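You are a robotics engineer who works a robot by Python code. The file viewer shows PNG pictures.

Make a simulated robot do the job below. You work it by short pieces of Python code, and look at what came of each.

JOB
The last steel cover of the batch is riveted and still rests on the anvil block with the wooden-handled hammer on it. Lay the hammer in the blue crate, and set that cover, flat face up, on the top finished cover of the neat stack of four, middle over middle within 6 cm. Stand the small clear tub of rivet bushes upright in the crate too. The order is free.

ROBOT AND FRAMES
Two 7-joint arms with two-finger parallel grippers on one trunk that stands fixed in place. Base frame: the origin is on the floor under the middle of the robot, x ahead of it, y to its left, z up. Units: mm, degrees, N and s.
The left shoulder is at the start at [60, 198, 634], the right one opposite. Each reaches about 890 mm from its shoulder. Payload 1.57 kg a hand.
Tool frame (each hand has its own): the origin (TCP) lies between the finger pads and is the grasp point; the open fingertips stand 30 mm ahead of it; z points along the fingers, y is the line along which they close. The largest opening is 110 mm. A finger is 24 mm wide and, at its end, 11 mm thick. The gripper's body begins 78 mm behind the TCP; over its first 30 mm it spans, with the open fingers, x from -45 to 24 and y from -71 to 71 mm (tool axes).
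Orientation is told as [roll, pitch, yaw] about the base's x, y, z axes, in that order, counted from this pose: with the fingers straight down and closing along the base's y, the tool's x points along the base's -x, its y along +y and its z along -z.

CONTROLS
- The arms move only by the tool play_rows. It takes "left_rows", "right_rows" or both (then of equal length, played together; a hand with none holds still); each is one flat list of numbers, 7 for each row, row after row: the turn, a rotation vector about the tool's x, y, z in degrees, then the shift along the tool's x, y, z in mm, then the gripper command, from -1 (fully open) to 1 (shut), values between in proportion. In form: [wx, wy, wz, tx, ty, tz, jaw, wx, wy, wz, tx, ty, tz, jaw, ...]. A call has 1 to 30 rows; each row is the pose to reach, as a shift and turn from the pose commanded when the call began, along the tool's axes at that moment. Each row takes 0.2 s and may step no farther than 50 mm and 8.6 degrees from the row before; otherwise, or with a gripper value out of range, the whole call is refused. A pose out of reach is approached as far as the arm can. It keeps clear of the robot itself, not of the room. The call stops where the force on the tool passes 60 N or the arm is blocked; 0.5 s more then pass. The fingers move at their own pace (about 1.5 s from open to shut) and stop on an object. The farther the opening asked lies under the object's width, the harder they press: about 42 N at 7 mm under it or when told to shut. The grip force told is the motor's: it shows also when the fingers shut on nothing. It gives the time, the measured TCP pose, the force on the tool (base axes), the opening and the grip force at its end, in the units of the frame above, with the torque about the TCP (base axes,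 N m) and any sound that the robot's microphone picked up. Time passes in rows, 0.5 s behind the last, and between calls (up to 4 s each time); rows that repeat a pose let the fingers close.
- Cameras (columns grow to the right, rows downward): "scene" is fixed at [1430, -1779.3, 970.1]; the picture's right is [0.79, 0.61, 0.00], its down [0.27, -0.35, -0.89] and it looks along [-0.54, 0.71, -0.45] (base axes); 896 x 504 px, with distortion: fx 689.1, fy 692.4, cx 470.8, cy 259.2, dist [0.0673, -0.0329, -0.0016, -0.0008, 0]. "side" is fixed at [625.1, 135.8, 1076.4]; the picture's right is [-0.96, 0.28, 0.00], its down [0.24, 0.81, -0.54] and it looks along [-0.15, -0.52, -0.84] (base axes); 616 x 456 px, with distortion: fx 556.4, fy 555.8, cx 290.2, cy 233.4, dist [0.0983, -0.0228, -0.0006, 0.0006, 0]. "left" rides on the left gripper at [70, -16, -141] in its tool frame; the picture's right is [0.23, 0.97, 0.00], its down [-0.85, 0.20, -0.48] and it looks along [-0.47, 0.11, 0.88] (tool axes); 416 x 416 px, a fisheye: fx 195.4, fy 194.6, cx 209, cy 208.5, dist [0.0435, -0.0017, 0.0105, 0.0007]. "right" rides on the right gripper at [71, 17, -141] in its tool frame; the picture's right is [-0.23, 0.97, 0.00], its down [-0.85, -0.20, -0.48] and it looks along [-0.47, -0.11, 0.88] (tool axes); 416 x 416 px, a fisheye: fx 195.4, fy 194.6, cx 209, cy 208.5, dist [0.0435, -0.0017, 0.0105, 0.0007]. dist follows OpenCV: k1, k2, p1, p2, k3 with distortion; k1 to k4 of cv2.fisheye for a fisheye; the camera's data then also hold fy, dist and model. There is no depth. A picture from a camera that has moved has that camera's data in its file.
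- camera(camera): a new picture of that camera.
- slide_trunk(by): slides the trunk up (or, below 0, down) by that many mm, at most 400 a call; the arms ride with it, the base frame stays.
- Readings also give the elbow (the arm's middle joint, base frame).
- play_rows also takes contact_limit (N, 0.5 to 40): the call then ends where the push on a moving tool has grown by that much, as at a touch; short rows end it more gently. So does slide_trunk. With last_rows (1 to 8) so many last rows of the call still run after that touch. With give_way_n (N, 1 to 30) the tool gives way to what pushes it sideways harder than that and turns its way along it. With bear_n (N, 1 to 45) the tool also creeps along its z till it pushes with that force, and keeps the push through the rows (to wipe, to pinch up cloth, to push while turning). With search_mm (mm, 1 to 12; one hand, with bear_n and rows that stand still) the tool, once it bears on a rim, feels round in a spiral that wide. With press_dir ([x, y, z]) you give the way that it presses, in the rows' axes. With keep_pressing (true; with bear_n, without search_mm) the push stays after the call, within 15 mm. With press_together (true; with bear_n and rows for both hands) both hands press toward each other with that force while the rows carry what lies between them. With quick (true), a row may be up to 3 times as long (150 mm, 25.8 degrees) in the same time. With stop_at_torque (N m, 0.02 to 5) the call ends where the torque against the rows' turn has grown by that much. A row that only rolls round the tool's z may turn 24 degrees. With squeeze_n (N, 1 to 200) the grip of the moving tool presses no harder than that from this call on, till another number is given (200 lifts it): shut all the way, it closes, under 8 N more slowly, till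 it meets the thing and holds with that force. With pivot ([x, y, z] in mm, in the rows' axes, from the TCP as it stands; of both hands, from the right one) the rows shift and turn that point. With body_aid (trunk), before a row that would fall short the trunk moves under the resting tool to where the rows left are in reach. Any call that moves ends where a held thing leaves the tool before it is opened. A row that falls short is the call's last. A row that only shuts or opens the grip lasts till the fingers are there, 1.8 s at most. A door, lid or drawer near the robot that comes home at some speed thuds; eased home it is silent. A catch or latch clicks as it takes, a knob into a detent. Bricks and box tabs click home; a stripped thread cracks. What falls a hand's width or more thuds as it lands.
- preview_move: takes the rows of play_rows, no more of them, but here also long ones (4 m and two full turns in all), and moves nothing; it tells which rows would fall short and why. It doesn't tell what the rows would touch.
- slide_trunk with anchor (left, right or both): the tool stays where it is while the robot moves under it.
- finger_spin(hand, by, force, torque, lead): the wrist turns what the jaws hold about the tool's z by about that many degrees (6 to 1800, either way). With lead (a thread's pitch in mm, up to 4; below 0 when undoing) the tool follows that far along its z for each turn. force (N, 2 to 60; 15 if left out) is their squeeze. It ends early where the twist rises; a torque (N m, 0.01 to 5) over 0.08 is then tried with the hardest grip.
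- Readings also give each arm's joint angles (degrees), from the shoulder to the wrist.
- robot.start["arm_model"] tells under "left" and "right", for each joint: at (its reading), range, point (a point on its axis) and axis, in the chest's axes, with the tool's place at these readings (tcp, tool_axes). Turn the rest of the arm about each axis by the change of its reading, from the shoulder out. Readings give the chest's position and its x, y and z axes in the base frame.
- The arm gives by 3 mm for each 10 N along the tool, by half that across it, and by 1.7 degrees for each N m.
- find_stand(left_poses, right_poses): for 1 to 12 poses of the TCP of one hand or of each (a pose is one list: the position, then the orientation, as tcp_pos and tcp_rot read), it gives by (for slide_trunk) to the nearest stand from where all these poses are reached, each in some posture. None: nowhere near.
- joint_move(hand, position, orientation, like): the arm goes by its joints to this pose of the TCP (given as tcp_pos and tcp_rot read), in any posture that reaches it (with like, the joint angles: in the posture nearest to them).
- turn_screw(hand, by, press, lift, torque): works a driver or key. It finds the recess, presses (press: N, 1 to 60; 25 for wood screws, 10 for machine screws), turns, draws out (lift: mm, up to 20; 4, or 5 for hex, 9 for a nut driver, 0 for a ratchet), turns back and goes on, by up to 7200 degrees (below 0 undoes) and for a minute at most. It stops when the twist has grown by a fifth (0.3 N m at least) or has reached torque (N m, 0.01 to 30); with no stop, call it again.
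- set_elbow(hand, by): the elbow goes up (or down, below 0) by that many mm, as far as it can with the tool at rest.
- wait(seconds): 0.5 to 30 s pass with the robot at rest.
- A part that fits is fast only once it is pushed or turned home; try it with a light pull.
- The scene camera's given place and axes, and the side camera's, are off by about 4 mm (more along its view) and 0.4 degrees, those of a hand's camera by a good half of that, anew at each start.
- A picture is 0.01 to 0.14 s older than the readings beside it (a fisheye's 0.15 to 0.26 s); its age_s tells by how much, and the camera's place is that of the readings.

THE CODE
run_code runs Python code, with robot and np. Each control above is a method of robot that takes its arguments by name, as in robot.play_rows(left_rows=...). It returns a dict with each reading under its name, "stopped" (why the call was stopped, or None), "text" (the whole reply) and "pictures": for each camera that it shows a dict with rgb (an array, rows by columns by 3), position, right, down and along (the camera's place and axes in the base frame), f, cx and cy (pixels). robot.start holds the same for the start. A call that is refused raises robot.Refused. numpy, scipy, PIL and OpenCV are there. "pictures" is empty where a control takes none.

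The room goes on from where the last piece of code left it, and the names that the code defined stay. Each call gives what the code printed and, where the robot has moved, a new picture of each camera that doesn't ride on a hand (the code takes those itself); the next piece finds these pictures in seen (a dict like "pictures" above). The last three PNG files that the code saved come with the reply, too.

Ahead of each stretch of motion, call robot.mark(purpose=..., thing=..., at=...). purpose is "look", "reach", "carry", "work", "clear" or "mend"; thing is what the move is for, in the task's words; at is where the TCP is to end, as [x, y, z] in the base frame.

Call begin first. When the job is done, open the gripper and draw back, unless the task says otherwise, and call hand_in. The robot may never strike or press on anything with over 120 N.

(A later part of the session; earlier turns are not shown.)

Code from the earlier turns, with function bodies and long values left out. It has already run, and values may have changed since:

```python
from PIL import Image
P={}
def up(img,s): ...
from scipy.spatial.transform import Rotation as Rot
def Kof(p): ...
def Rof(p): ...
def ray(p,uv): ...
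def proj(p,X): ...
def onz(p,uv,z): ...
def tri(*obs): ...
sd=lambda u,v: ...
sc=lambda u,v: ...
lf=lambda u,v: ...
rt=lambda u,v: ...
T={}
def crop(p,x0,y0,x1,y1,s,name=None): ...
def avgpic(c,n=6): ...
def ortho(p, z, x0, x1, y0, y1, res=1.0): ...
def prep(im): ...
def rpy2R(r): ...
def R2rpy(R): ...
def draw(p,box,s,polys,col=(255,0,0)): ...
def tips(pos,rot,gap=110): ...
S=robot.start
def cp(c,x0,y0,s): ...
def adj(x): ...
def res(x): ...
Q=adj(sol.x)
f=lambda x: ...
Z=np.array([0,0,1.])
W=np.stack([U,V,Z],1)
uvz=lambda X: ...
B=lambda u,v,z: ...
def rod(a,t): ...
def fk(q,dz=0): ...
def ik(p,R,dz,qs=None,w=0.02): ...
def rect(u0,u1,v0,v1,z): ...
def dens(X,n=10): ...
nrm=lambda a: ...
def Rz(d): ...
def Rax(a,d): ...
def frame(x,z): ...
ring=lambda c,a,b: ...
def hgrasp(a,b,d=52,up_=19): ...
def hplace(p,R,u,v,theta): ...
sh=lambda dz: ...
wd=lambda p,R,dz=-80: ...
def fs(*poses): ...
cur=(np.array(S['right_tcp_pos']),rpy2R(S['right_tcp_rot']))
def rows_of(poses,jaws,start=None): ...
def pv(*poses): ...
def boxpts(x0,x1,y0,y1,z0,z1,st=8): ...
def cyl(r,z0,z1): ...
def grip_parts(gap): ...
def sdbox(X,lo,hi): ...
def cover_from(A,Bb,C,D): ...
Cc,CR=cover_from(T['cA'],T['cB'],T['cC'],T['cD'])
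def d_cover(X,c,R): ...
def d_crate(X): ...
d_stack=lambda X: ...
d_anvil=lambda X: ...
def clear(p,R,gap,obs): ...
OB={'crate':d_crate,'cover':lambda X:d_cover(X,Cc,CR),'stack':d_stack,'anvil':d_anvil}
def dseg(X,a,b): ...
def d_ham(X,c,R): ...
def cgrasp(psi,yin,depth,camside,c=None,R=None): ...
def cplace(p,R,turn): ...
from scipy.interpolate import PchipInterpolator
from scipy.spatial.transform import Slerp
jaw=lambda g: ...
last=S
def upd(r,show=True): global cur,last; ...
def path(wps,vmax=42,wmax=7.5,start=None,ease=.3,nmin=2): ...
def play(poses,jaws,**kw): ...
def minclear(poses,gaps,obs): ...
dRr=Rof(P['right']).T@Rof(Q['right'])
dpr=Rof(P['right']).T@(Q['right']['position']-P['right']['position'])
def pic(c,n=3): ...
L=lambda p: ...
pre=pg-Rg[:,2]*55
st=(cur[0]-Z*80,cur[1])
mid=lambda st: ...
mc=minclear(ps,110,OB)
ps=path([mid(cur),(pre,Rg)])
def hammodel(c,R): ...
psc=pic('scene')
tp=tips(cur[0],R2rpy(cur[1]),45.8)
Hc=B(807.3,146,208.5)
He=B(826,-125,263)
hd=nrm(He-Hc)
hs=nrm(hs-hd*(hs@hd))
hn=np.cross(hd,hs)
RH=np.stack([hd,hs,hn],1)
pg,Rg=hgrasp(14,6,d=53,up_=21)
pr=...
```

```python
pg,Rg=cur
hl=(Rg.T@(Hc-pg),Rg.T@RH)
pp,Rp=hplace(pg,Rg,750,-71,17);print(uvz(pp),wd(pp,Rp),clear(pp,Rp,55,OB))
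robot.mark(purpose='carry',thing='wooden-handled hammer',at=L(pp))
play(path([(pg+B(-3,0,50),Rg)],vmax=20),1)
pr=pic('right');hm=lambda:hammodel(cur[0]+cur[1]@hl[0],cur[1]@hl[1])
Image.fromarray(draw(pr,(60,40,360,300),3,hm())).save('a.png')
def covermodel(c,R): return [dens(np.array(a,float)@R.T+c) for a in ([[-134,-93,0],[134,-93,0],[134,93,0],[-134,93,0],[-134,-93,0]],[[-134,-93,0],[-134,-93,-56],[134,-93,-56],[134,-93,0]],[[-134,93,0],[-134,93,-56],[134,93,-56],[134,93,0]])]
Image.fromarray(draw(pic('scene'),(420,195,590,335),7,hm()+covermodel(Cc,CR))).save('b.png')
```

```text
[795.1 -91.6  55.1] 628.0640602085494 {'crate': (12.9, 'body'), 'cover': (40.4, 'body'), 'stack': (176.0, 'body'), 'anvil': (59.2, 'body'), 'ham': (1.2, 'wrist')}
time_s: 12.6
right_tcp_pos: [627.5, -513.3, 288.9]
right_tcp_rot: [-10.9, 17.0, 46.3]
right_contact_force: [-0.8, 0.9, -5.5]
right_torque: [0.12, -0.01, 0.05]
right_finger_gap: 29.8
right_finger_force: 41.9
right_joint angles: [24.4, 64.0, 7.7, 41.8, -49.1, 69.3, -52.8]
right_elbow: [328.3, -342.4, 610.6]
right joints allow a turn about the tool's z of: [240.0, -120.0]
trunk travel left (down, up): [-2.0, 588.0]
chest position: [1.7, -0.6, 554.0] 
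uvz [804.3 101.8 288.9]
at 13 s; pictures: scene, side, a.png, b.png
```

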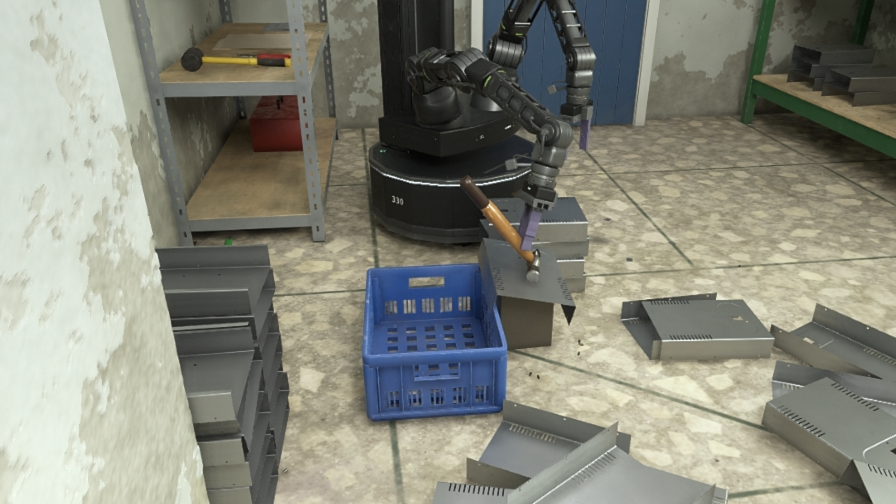

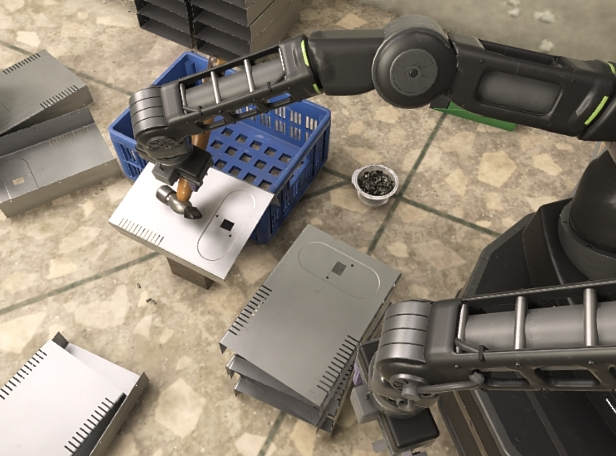

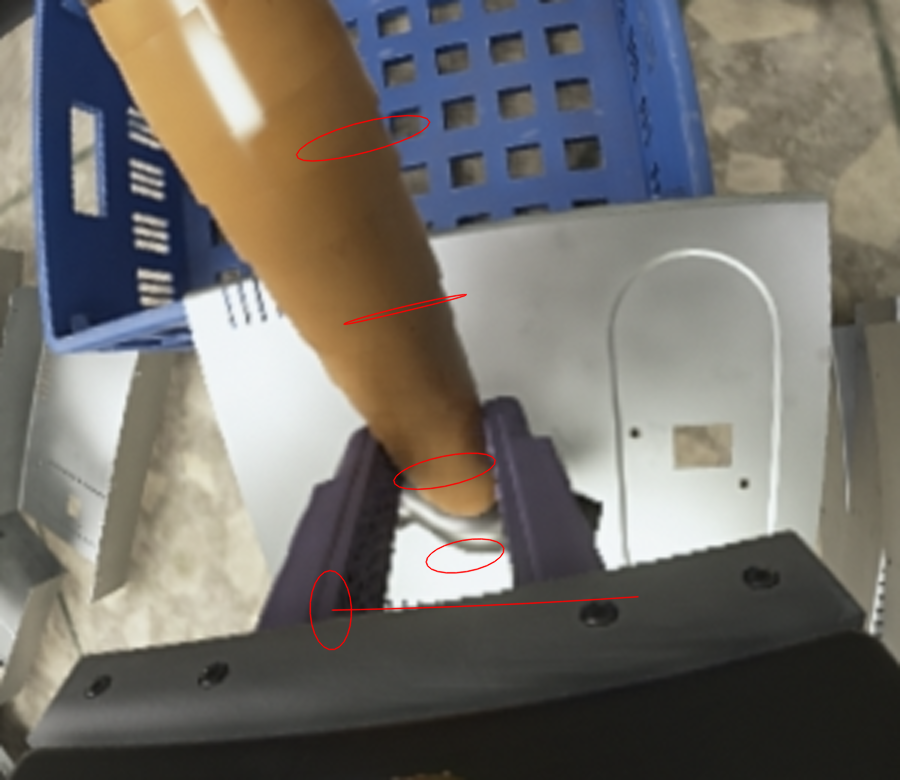

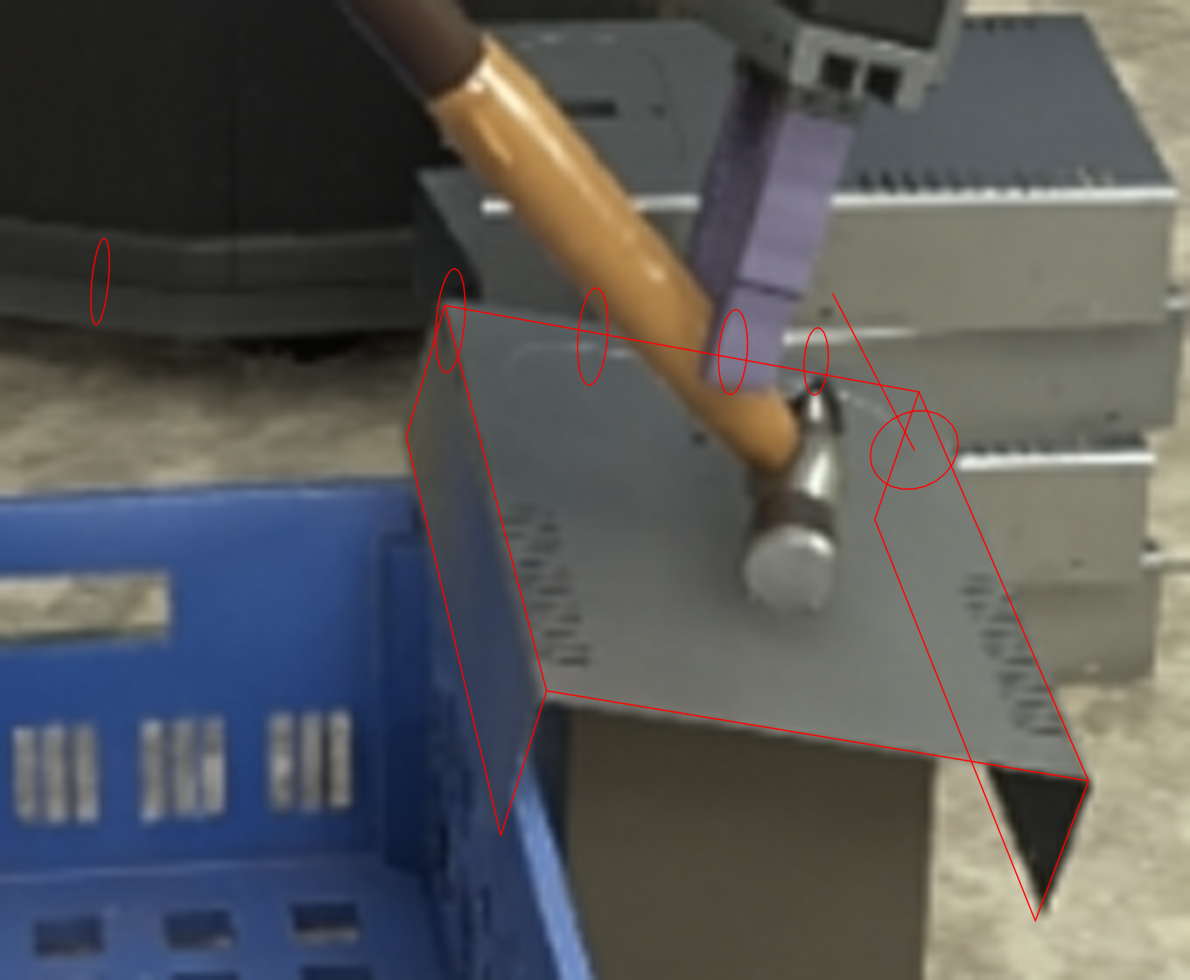

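```python
pr=pic('right');psc=pic('scene');psd=pic('side');plf=pic('left')
tp=tips(cur[0],R2rpy(cur[1]),30)
Image.fromarray(draw(psc,(440,165,590,315),8,tp)).save('a.png')
Image.fromarray(np.hstack([draw(psd,(130,130,250,250),7,tp),draw(plf,(0,120,120,240),7,tp)])).save('b.png')
Image.fromarray(draw(pr,(0,0,416,416),3,tp)).save('c.png')
```

```text
at 13 s; pictures: a.png, b.png, c.png
```

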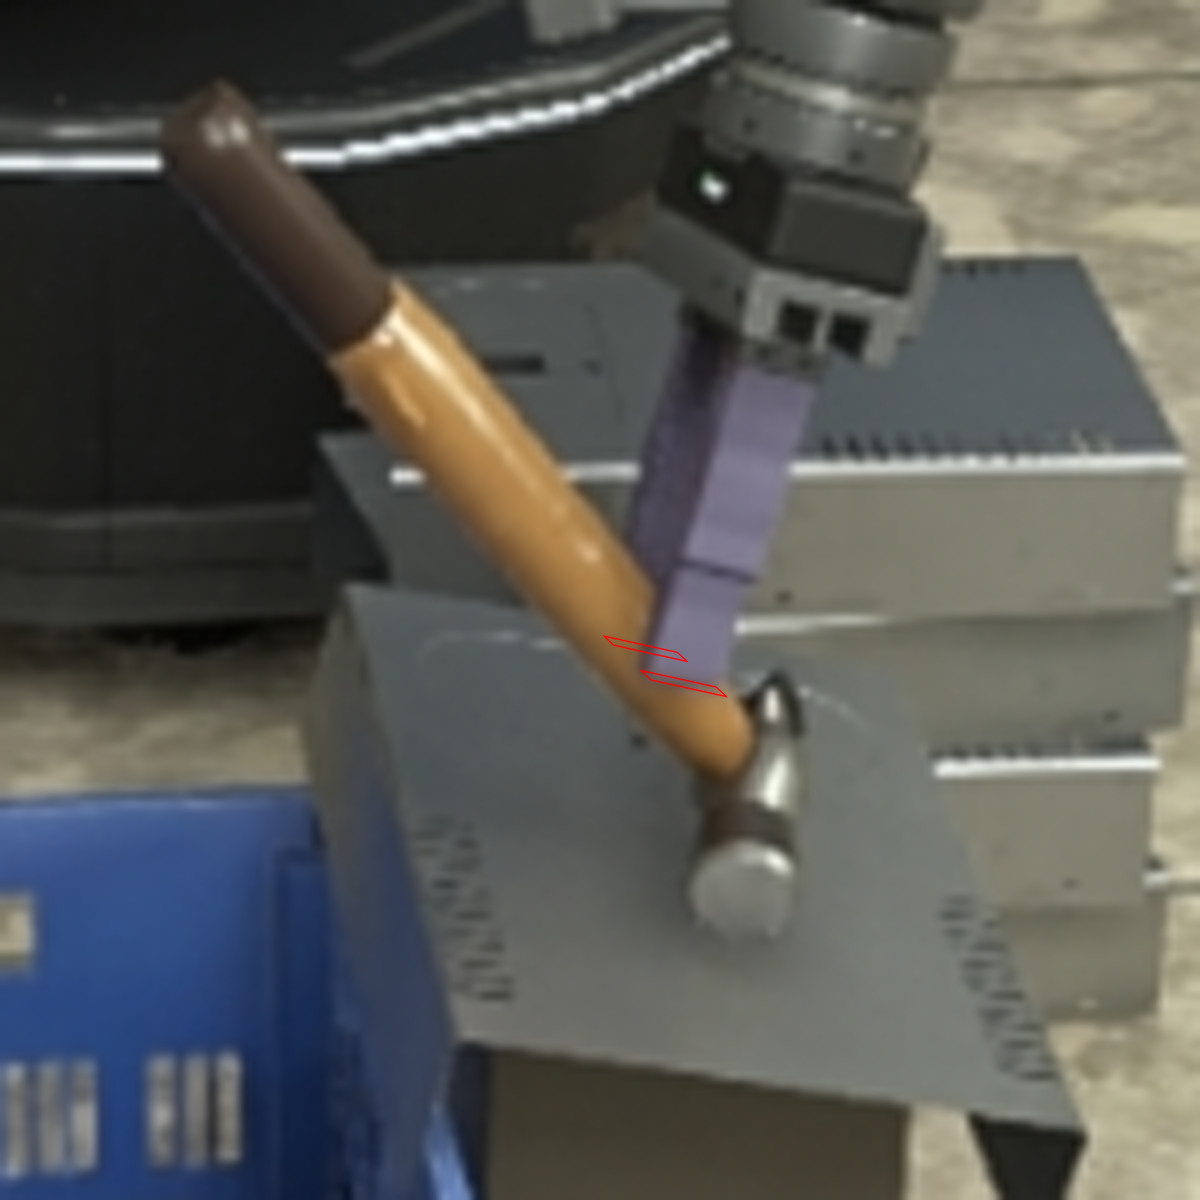

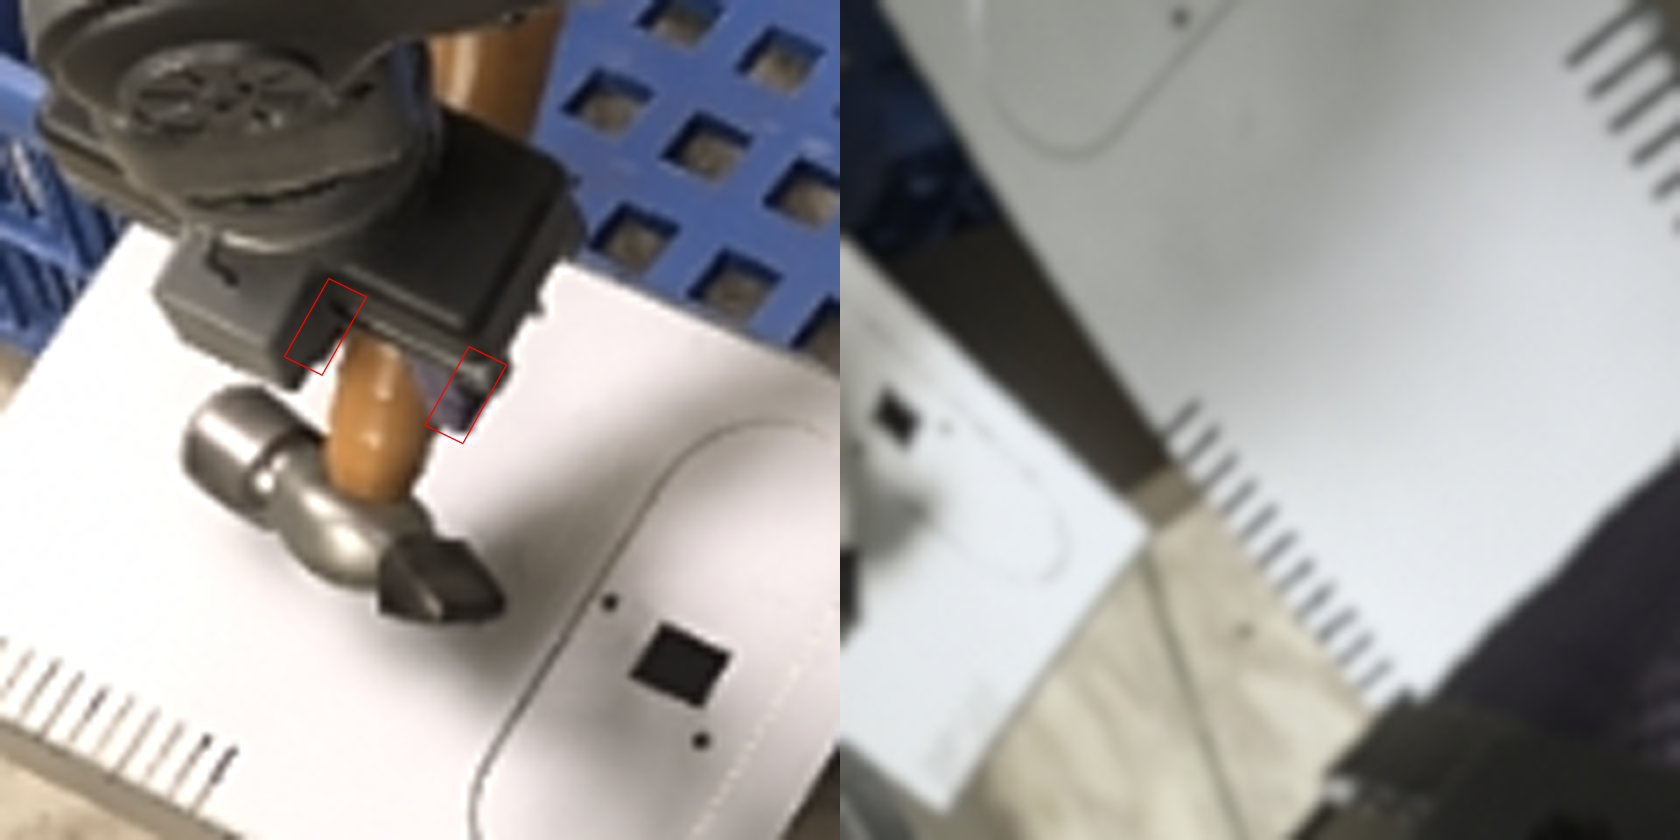

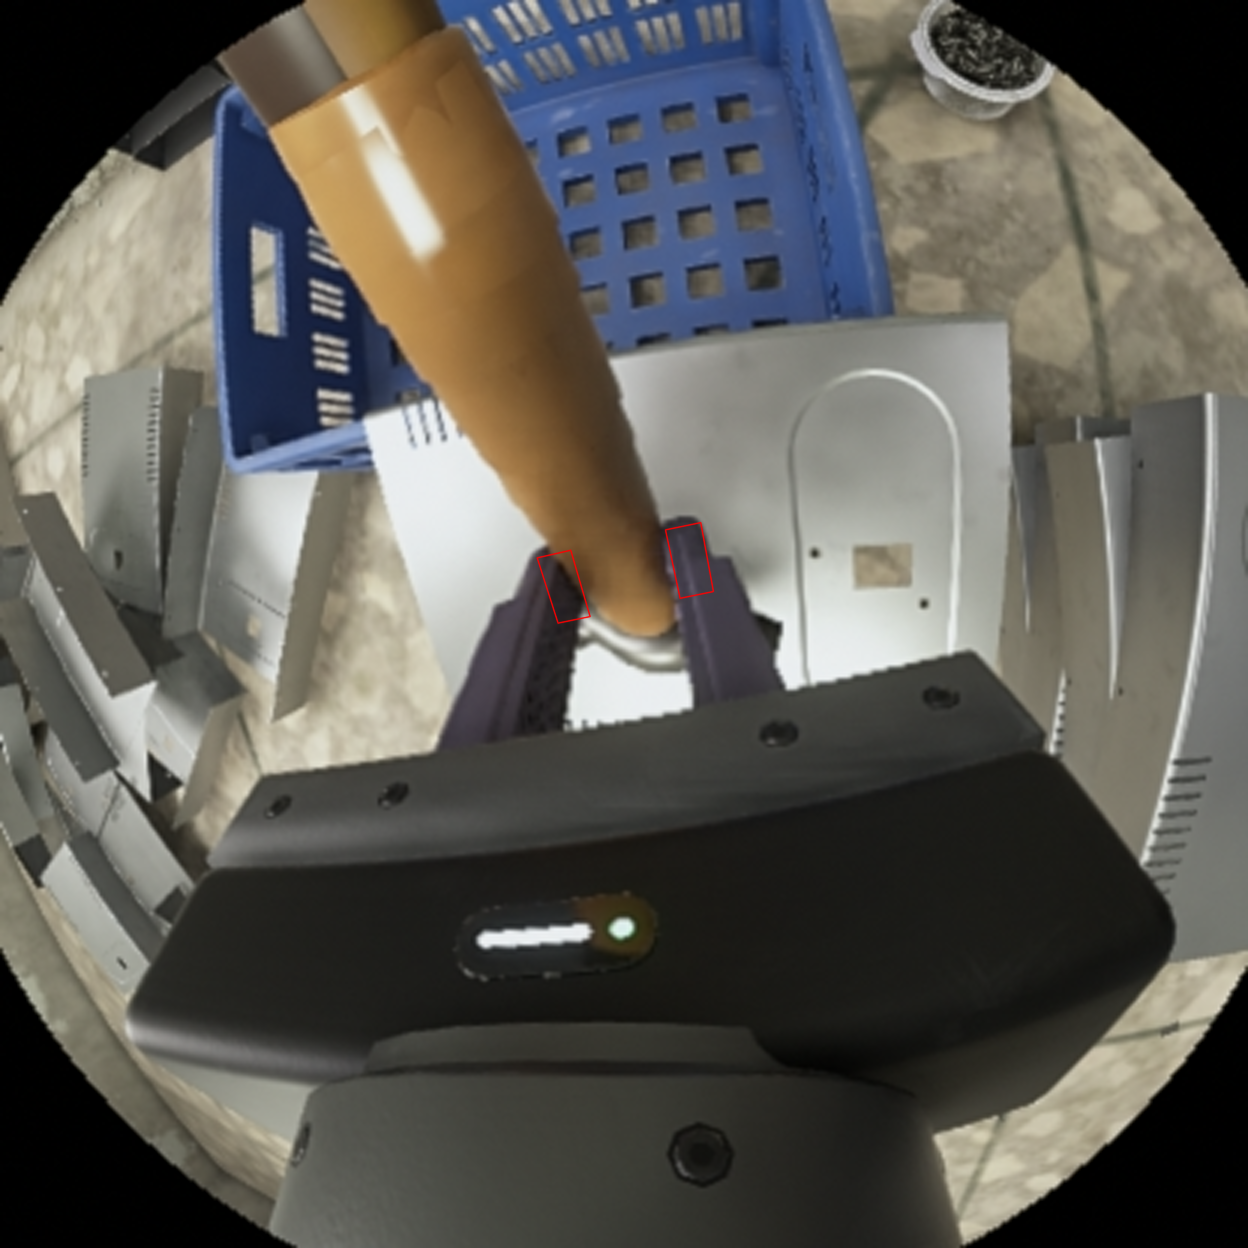

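```python
a8=lambda u,v:(psc,((u+.5)/8-.5+440,(v+.5)/8-.5+165)); b7=lambda u,v:(psd,((u+.5)/7-.5+130,(v+.5)/7-.5+130)); c3=lambda u,v:(pr,((u+.5)/3-.5,(v+.5)/3-.5))
H2={}
for k,o in {'face':[a8(742,893),b7(213,424)],'peen':[a8(780,680),b7(503,600)],'neck':[a8(733,758),b7(366,483),c3(638,615)],'mid':[a8(362,318),c3(368,75)]}.items():
    H2[k],e=tri(*o);print(k,uvz(H2[k]),e,'above cover',((H2[k]-Cc)@CR)[2].round(1),'tool',(H2[k]-cur[0])@cur[1])
for k in ['hface','hpeen']:print(k,((T[k]-Cc)@CR)[2])
hd2=nrm(H2['mid']-H2['neck']);hs2=nrm(H2['face']-H2['peen']);print(hd2@hs2);hs2=nrm(hs2-hd2*(hs2@hd2));RH2=np.stack([hd2,hs2,np.cross(hd2,hs2)],1);Hc2=H2['mid']-hd2*197.5
print(uvz(Hc2),uvz(hd2)*100,uvz(hs2)*100,'tool',hd2@cur[1]*100,hs2@cur[1]*100)
for d in (40,50,60,70,80):print(d,(Hc2+hd2*d-cur[0])@cur[1],uvz(Hc2+hd2*d))
Image.fromarray(np.hstack([draw(psc,(440,165,590,315),5,hammodel(Hc2,RH2)),draw(psd,(120,100,270,250),5,hammodel(Hc2,RH2))])).save('a.png')
```

```text
face [867.8 109.2 213.5] [0.8 0.8] above cover 19.8 tool [-26.1 -49.3  81.7]
peen [758.6 134.  231.8] [6.3 6.3] above cover 38.7 tool [-49.5  51.7  35.5]
neck [813.6 113.9 230.1] [1.2 2.3 2.2] above cover 34.7 tool [-28.3   0.3  53.7]
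mid [809.1   1.4 374.7] [0.2 0.2] above cover 147.4 tool [121.3  -9.9 -51.7]
hface 21.710768387840222
hpeen 21.913357852192796
-0.016443039885932677
[814.  122.7 218.9] [ -2.5 -61.4  78.9] [ 96.2 -22.9 -14.8] tool [ 81.6  -5.5 -57.5] [ 22.  -89.1  39.8]
40 [-7.3 -1.2 38.9] [813.   98.1 250.5]
50 [ 0.9 -1.7 33.1] [812.7  92.  258.3]
60 [ 9.1 -2.3 27.4] [812.5  85.8 266.2]
70 [17.2 -2.8 21.6] [812.2  79.7 274.1]
80 [25.4 -3.4 15.9] [812.   73.5 282. ]
at 13 s; pictures: a.png
```

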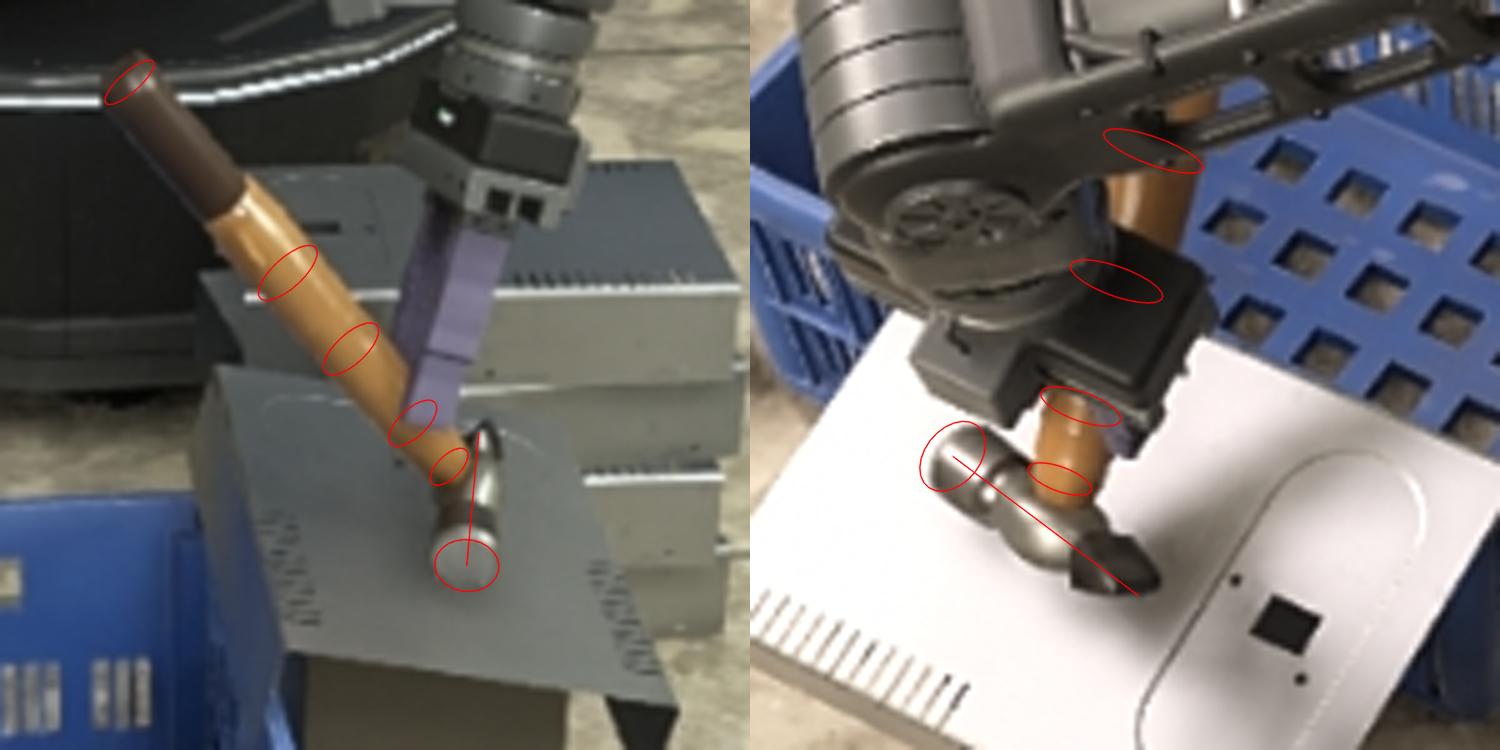

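```python
def wrench(n):
    Fs=[];Ts=[]
    for i in range(n):
        r=upd(robot.wait(seconds=0.5),show=(i==0));Fs.append(r.get('right_mean force',r['right_contact_force']));Ts.append(r['right_torque'])
    print(Fs,Ts);return np.mean(Fs,0),np.mean(Ts,0)
F,Tq=wrench(4)
piv=Hc2+hd2*62
print('F uvz',(uvz(F)).round(2).tolist(),'T at pivot (Nmm)',uvz(Tq*1000-np.cross(piv-cur[0],F)))
psc=pic('scene');Image.fromarray(draw(psc,(440,165,590,315),5,hammodel(Hc2,RH2))).save('a.png')
```

```text
time_s: 13.1
right_tcp_pos: [627.5, -513.4, 288.8]
right_tcp_rot: [-10.9, 17.0, 46.3]
right_contact_force: [0.3, 0.4, -5.6]
right_mean force: [0.22, 0.29, -5.68]
right_torque: [0.09, 0.01, 0.02]
right_finger_gap: 29.8
right_finger_force: 41.5
right_joint angles: [24.4, 64.0, 7.7, 41.8, -49.1, 69.3, -52.8]
right_elbow: [328.3, -342.4, 610.6]
trunk travel left (down, up): [-2.0, 588.0]
chest position: [1.7, -0.6, 554.0] 
uvz [804.3 101.8 288.8]
[[0.22, 0.29, -5.68], [0.28, 0.3, -5.63], [0.3, 0.54, -5.81], [-0.11, 0.25, -5.83]] [[0.09, 0.01, 0.02], [0.05, -0.02, 0.03], [0.06, -0.02, 0.03], [0.08, 0.01, 0.02]]
F uvz [-0.13, 0.36, -5.74] T at pivot (Nmm) [-54.4  -1.8  24.3]
at 15 s; pictures: scene, side, a.png
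```

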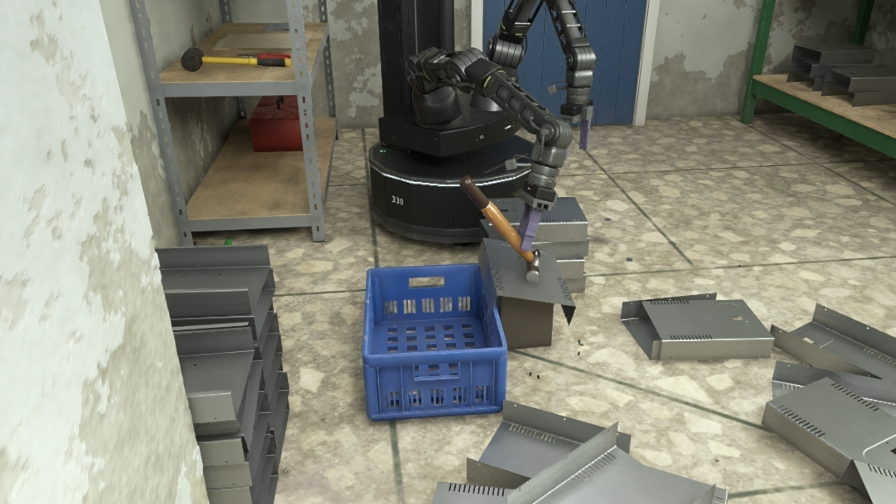

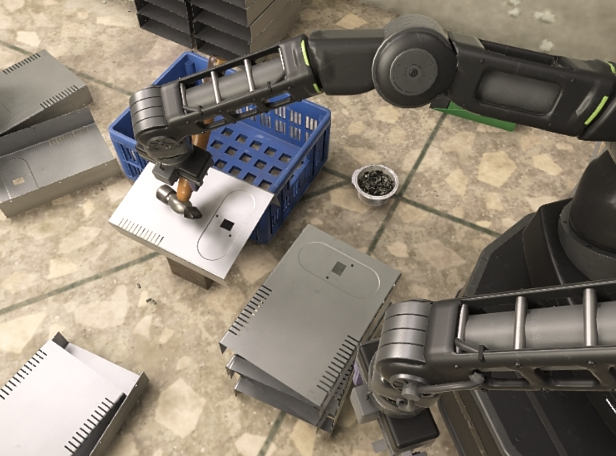

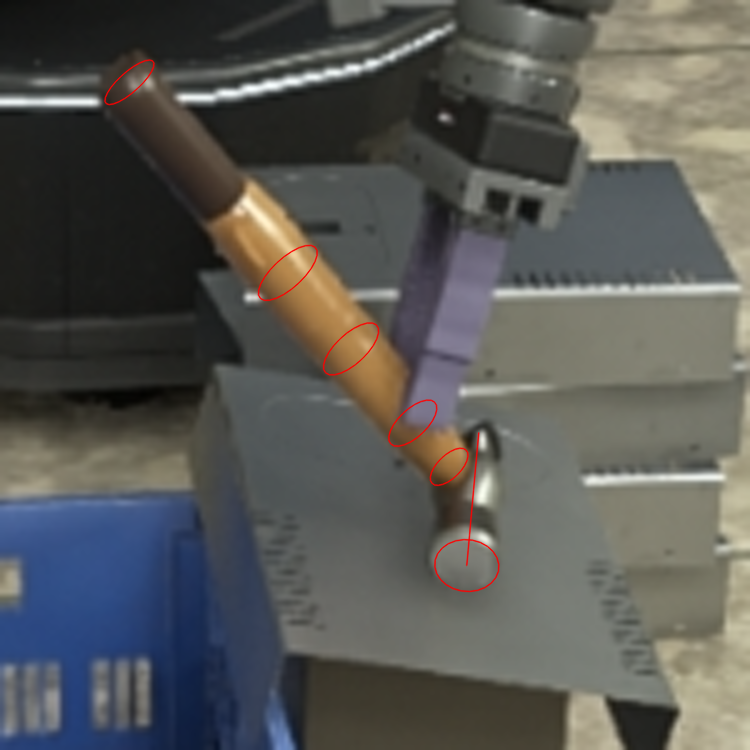

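```python
hl=(cur[1].T@(Hc2-cur[0]),cur[1].T@RH2)
def oncover(u,v,h):
    p=B(u,v,200);return p+Z*(h-((p-Cc)@CR)[2])/CR[2,2]
print('orig',((Hc-Cc)@CR))
Hc3=oncover(787,124,24); hd3=nrm(oncover(795,17,20)-Hc3); hs3=nrm(CR[:,0]-hd3*(CR[:,0]@hd3)); RH3=np.stack([hd3,hs3,np.cross(hd3,hs3)],1)
RH3r=Rax(hd3,-4)@RH3
def tool_for(c,R):
    Rt=R@hl[1].T;return c-Rt@hl[0],Rt
sl=Slerp([0,1],Rot.from_matrix(np.array([RH2,RH3r])))
wps=[]
for t in np.linspace(0,1,7)[1:]:
    c=Hc2+(Hc3-Hc2)*t;R=sl(t).as_matrix();wps.append(tool_for(c,R))
    print(round(t,2),'head',((c-Cc)@CR)[2].round(1),'face',((c+R[:,1]*57-Cc)@CR)[2].round(1),uvz(wps[-1][0]),round(wd(*wps[-1])),clear(*wps[-1],30,{'c':OB['cover']}),clear(*wps[-1],44,{'c':OB['cover']}))
ps=path(wps,vmax=10,wmax=4);print(len(ps),pv(*ps))
```

```text
orig [ 3.4 35.5 21.2]
0.17 head 25.6 face 16.8 [799.6  93.7 285.5] 603 {'c': (46.2, 'fing')} {'c': (44.3, 'fing')}
0.33 head 25.3 face 16.9 [795.1  86.  281.3] 583 {'c': (38.7, 'fing')} {'c': (36.6, 'fing')}
0.5 head 25.0 face 17.3 [790.9  78.8 276.2] 565 {'c': (30.9, 'fing')} {'c': (28.6, 'fing')}
0.67 head 24.6 face 17.9 [787.   72.3 270.2] 552 {'c': (23.0, 'fing')} {'c': (20.5, 'fing')}
0.83 head 24.3 face 18.9 [783.4  66.5 263.5] 542 {'c': (15.0, 'fing')} {'c': (12.4, 'fing')}
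1.0 head 24.0 face 20.2 [780.   61.6 256.2] 537 {'c': (7.2, 'fing')} {'c': (4.4, 'fing')}
14 every row is in reach
at 15 s; pictures: scene, side
```

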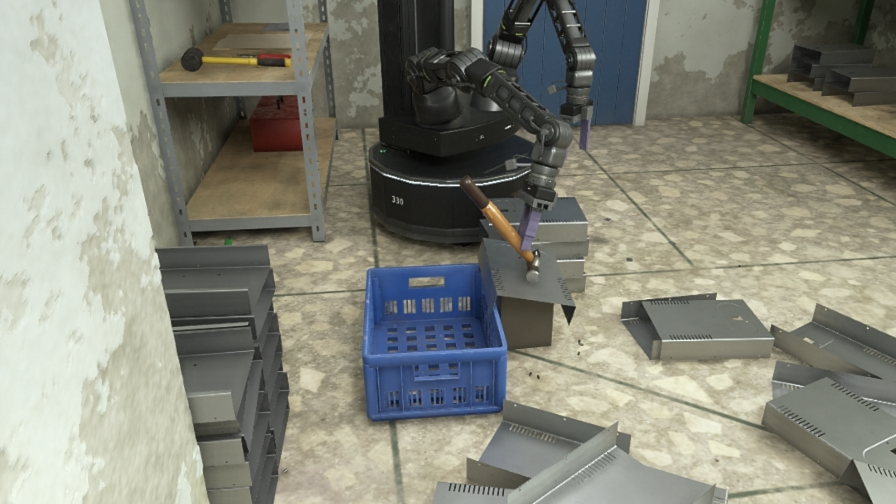

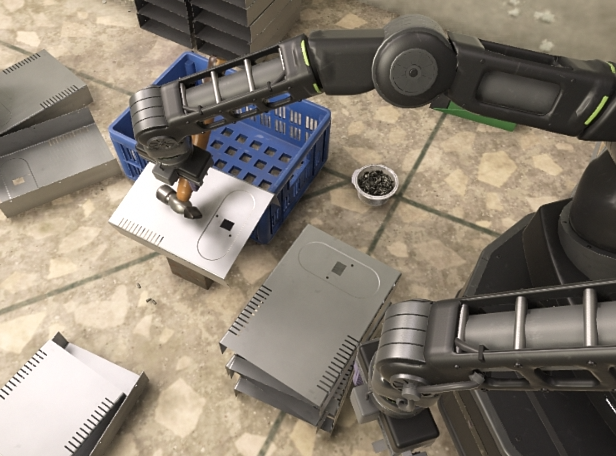

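```python
Hc3=oncover(787,124,22.5); hd3=nrm(oncover(795,17,18.5)-Hc3)
wps=[tool_for(Hc2+(Hc3-Hc2)*t,sl(t).as_matrix()) for t in np.linspace(0,1,7)[1:]]
robot.mark(purpose='mend',thing='wooden-handled hammer',at=L(wps[-1][0]))
play(path(wps,vmax=10,wmax=4.5),1,contact_limit=7)
print('err',cur[0]-wps[-1][0])
pr=pic('right');psc=pic('scene');psd=pic('side')
Image.fromarray(np.hstack([draw(psc,(410,185,590,335),5,hm()+covermodel(Cc,CR)),draw(psd,(120,100,270,250),5,hm())])).save('a.png')
Image.fromarray(draw(pr,(0,0,416,416),2,hm())).save('b.png')
```

```text
time_s: 17.9
right_tcp_pos: [580.6, -522.6, 256.6]
right_tcp_rot: [-21.8, -22.2, 57.0]
right_contact_force: [-0.2, -0.7, -3.2]
right_torque: [-0.06, -0.18, -0.09]
right_finger_gap: 28.9
right_finger_force: 42.7
right_joint angles: [65.0, 48.7, 35.4, 81.6, -29.6, 26.2, -82.0]
right_elbow: [185.1, -466.0, 649.8]
right joints allow a turn about the tool's z of: [310.0, -110.0]
trunk travel left (down, up): [-2.0, 588.0]
chest position: [1.3, -0.7, 554.0] 
uvz [778.7  61.4 256.6]
err [-1.   0.8  2. ]
at 18 s; pictures: scene, side, a.png, b.png
```

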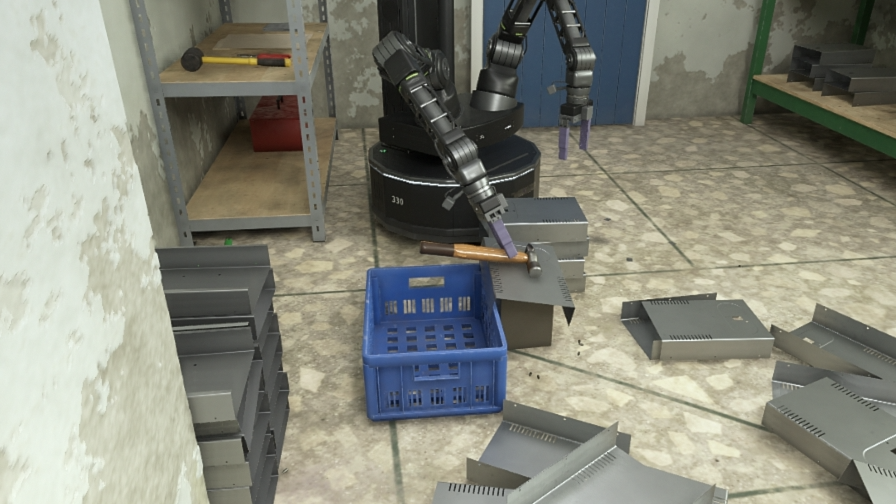

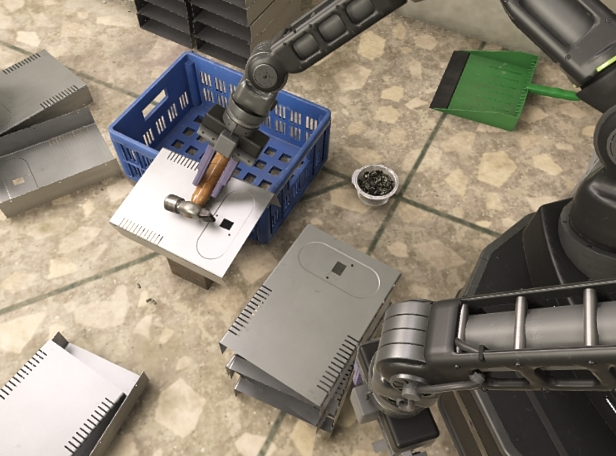

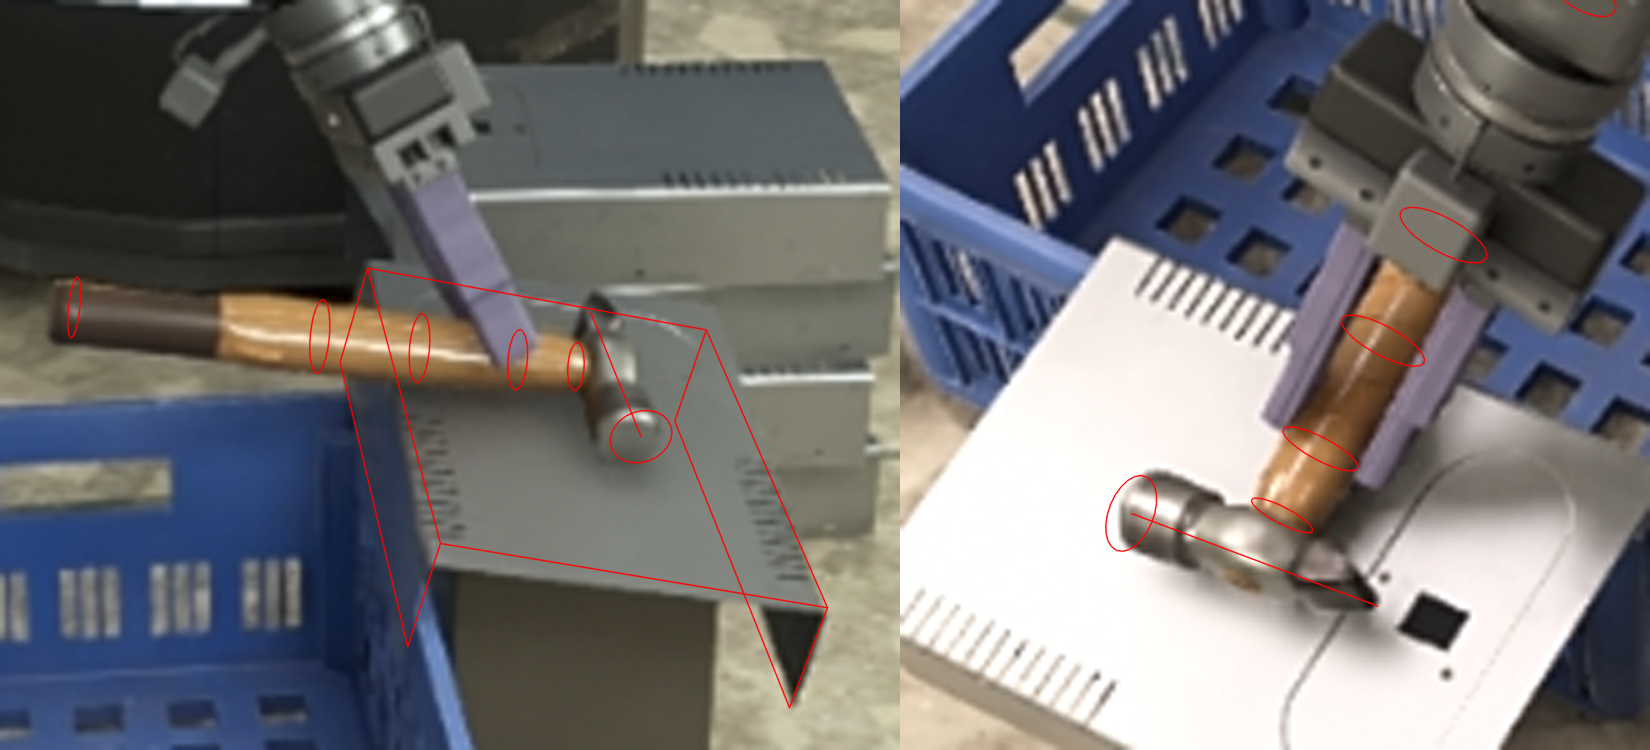

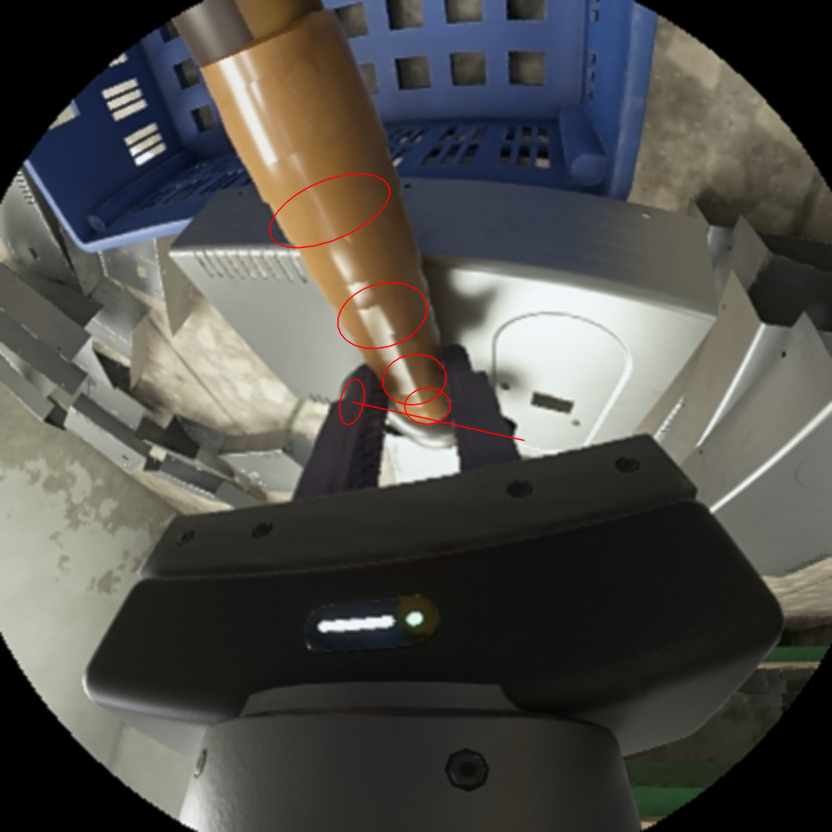

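```python
p1=(cur[0]-Z*1.5,cur[1]);p2=(cur[0]-Z*3,cur[1])
play([p1,p2,p2,p2,p2],[1,jaw(44),jaw(44),jaw(44),jaw(44)])
pr=pic('right');psc=pic('scene');psd=pic('side')
crop(psc,410,205,590,335,8,'a.png');crop(psd,100,130,290,290,7,'b.png');crop(pr,0,0,416,416,3,'c.png')
```

```text
time_s: 19.1
right_tcp_pos: [581.2, -523.7, 253.3]
right_tcp_rot: [-21.4, -22.3, 56.9]
right_contact_force: [0.0, -0.8, 1.6]
right_mean force: [0.48, -2.14, 1.08]
right_torque: [-0.06, -0.01, 0.04]
right_finger_gap: 43.7
right_finger_force: 0.1
right_joint angles: [64.7, 49.5, 35.4, 80.5, -29.6, 27.1, -82.2]
right_elbow: [187.3, -467.5, 644.7]
right joints allow a turn about the tool's z of: [310.0, -110.0]
trunk travel left (down, up): [-2.0, 588.0]
chest position: [1.2, -0.6, 554.0] 
uvz [780.   61.1 253.3]
at 19 s; pictures: scene, side, a.png, b.png, c.png
```

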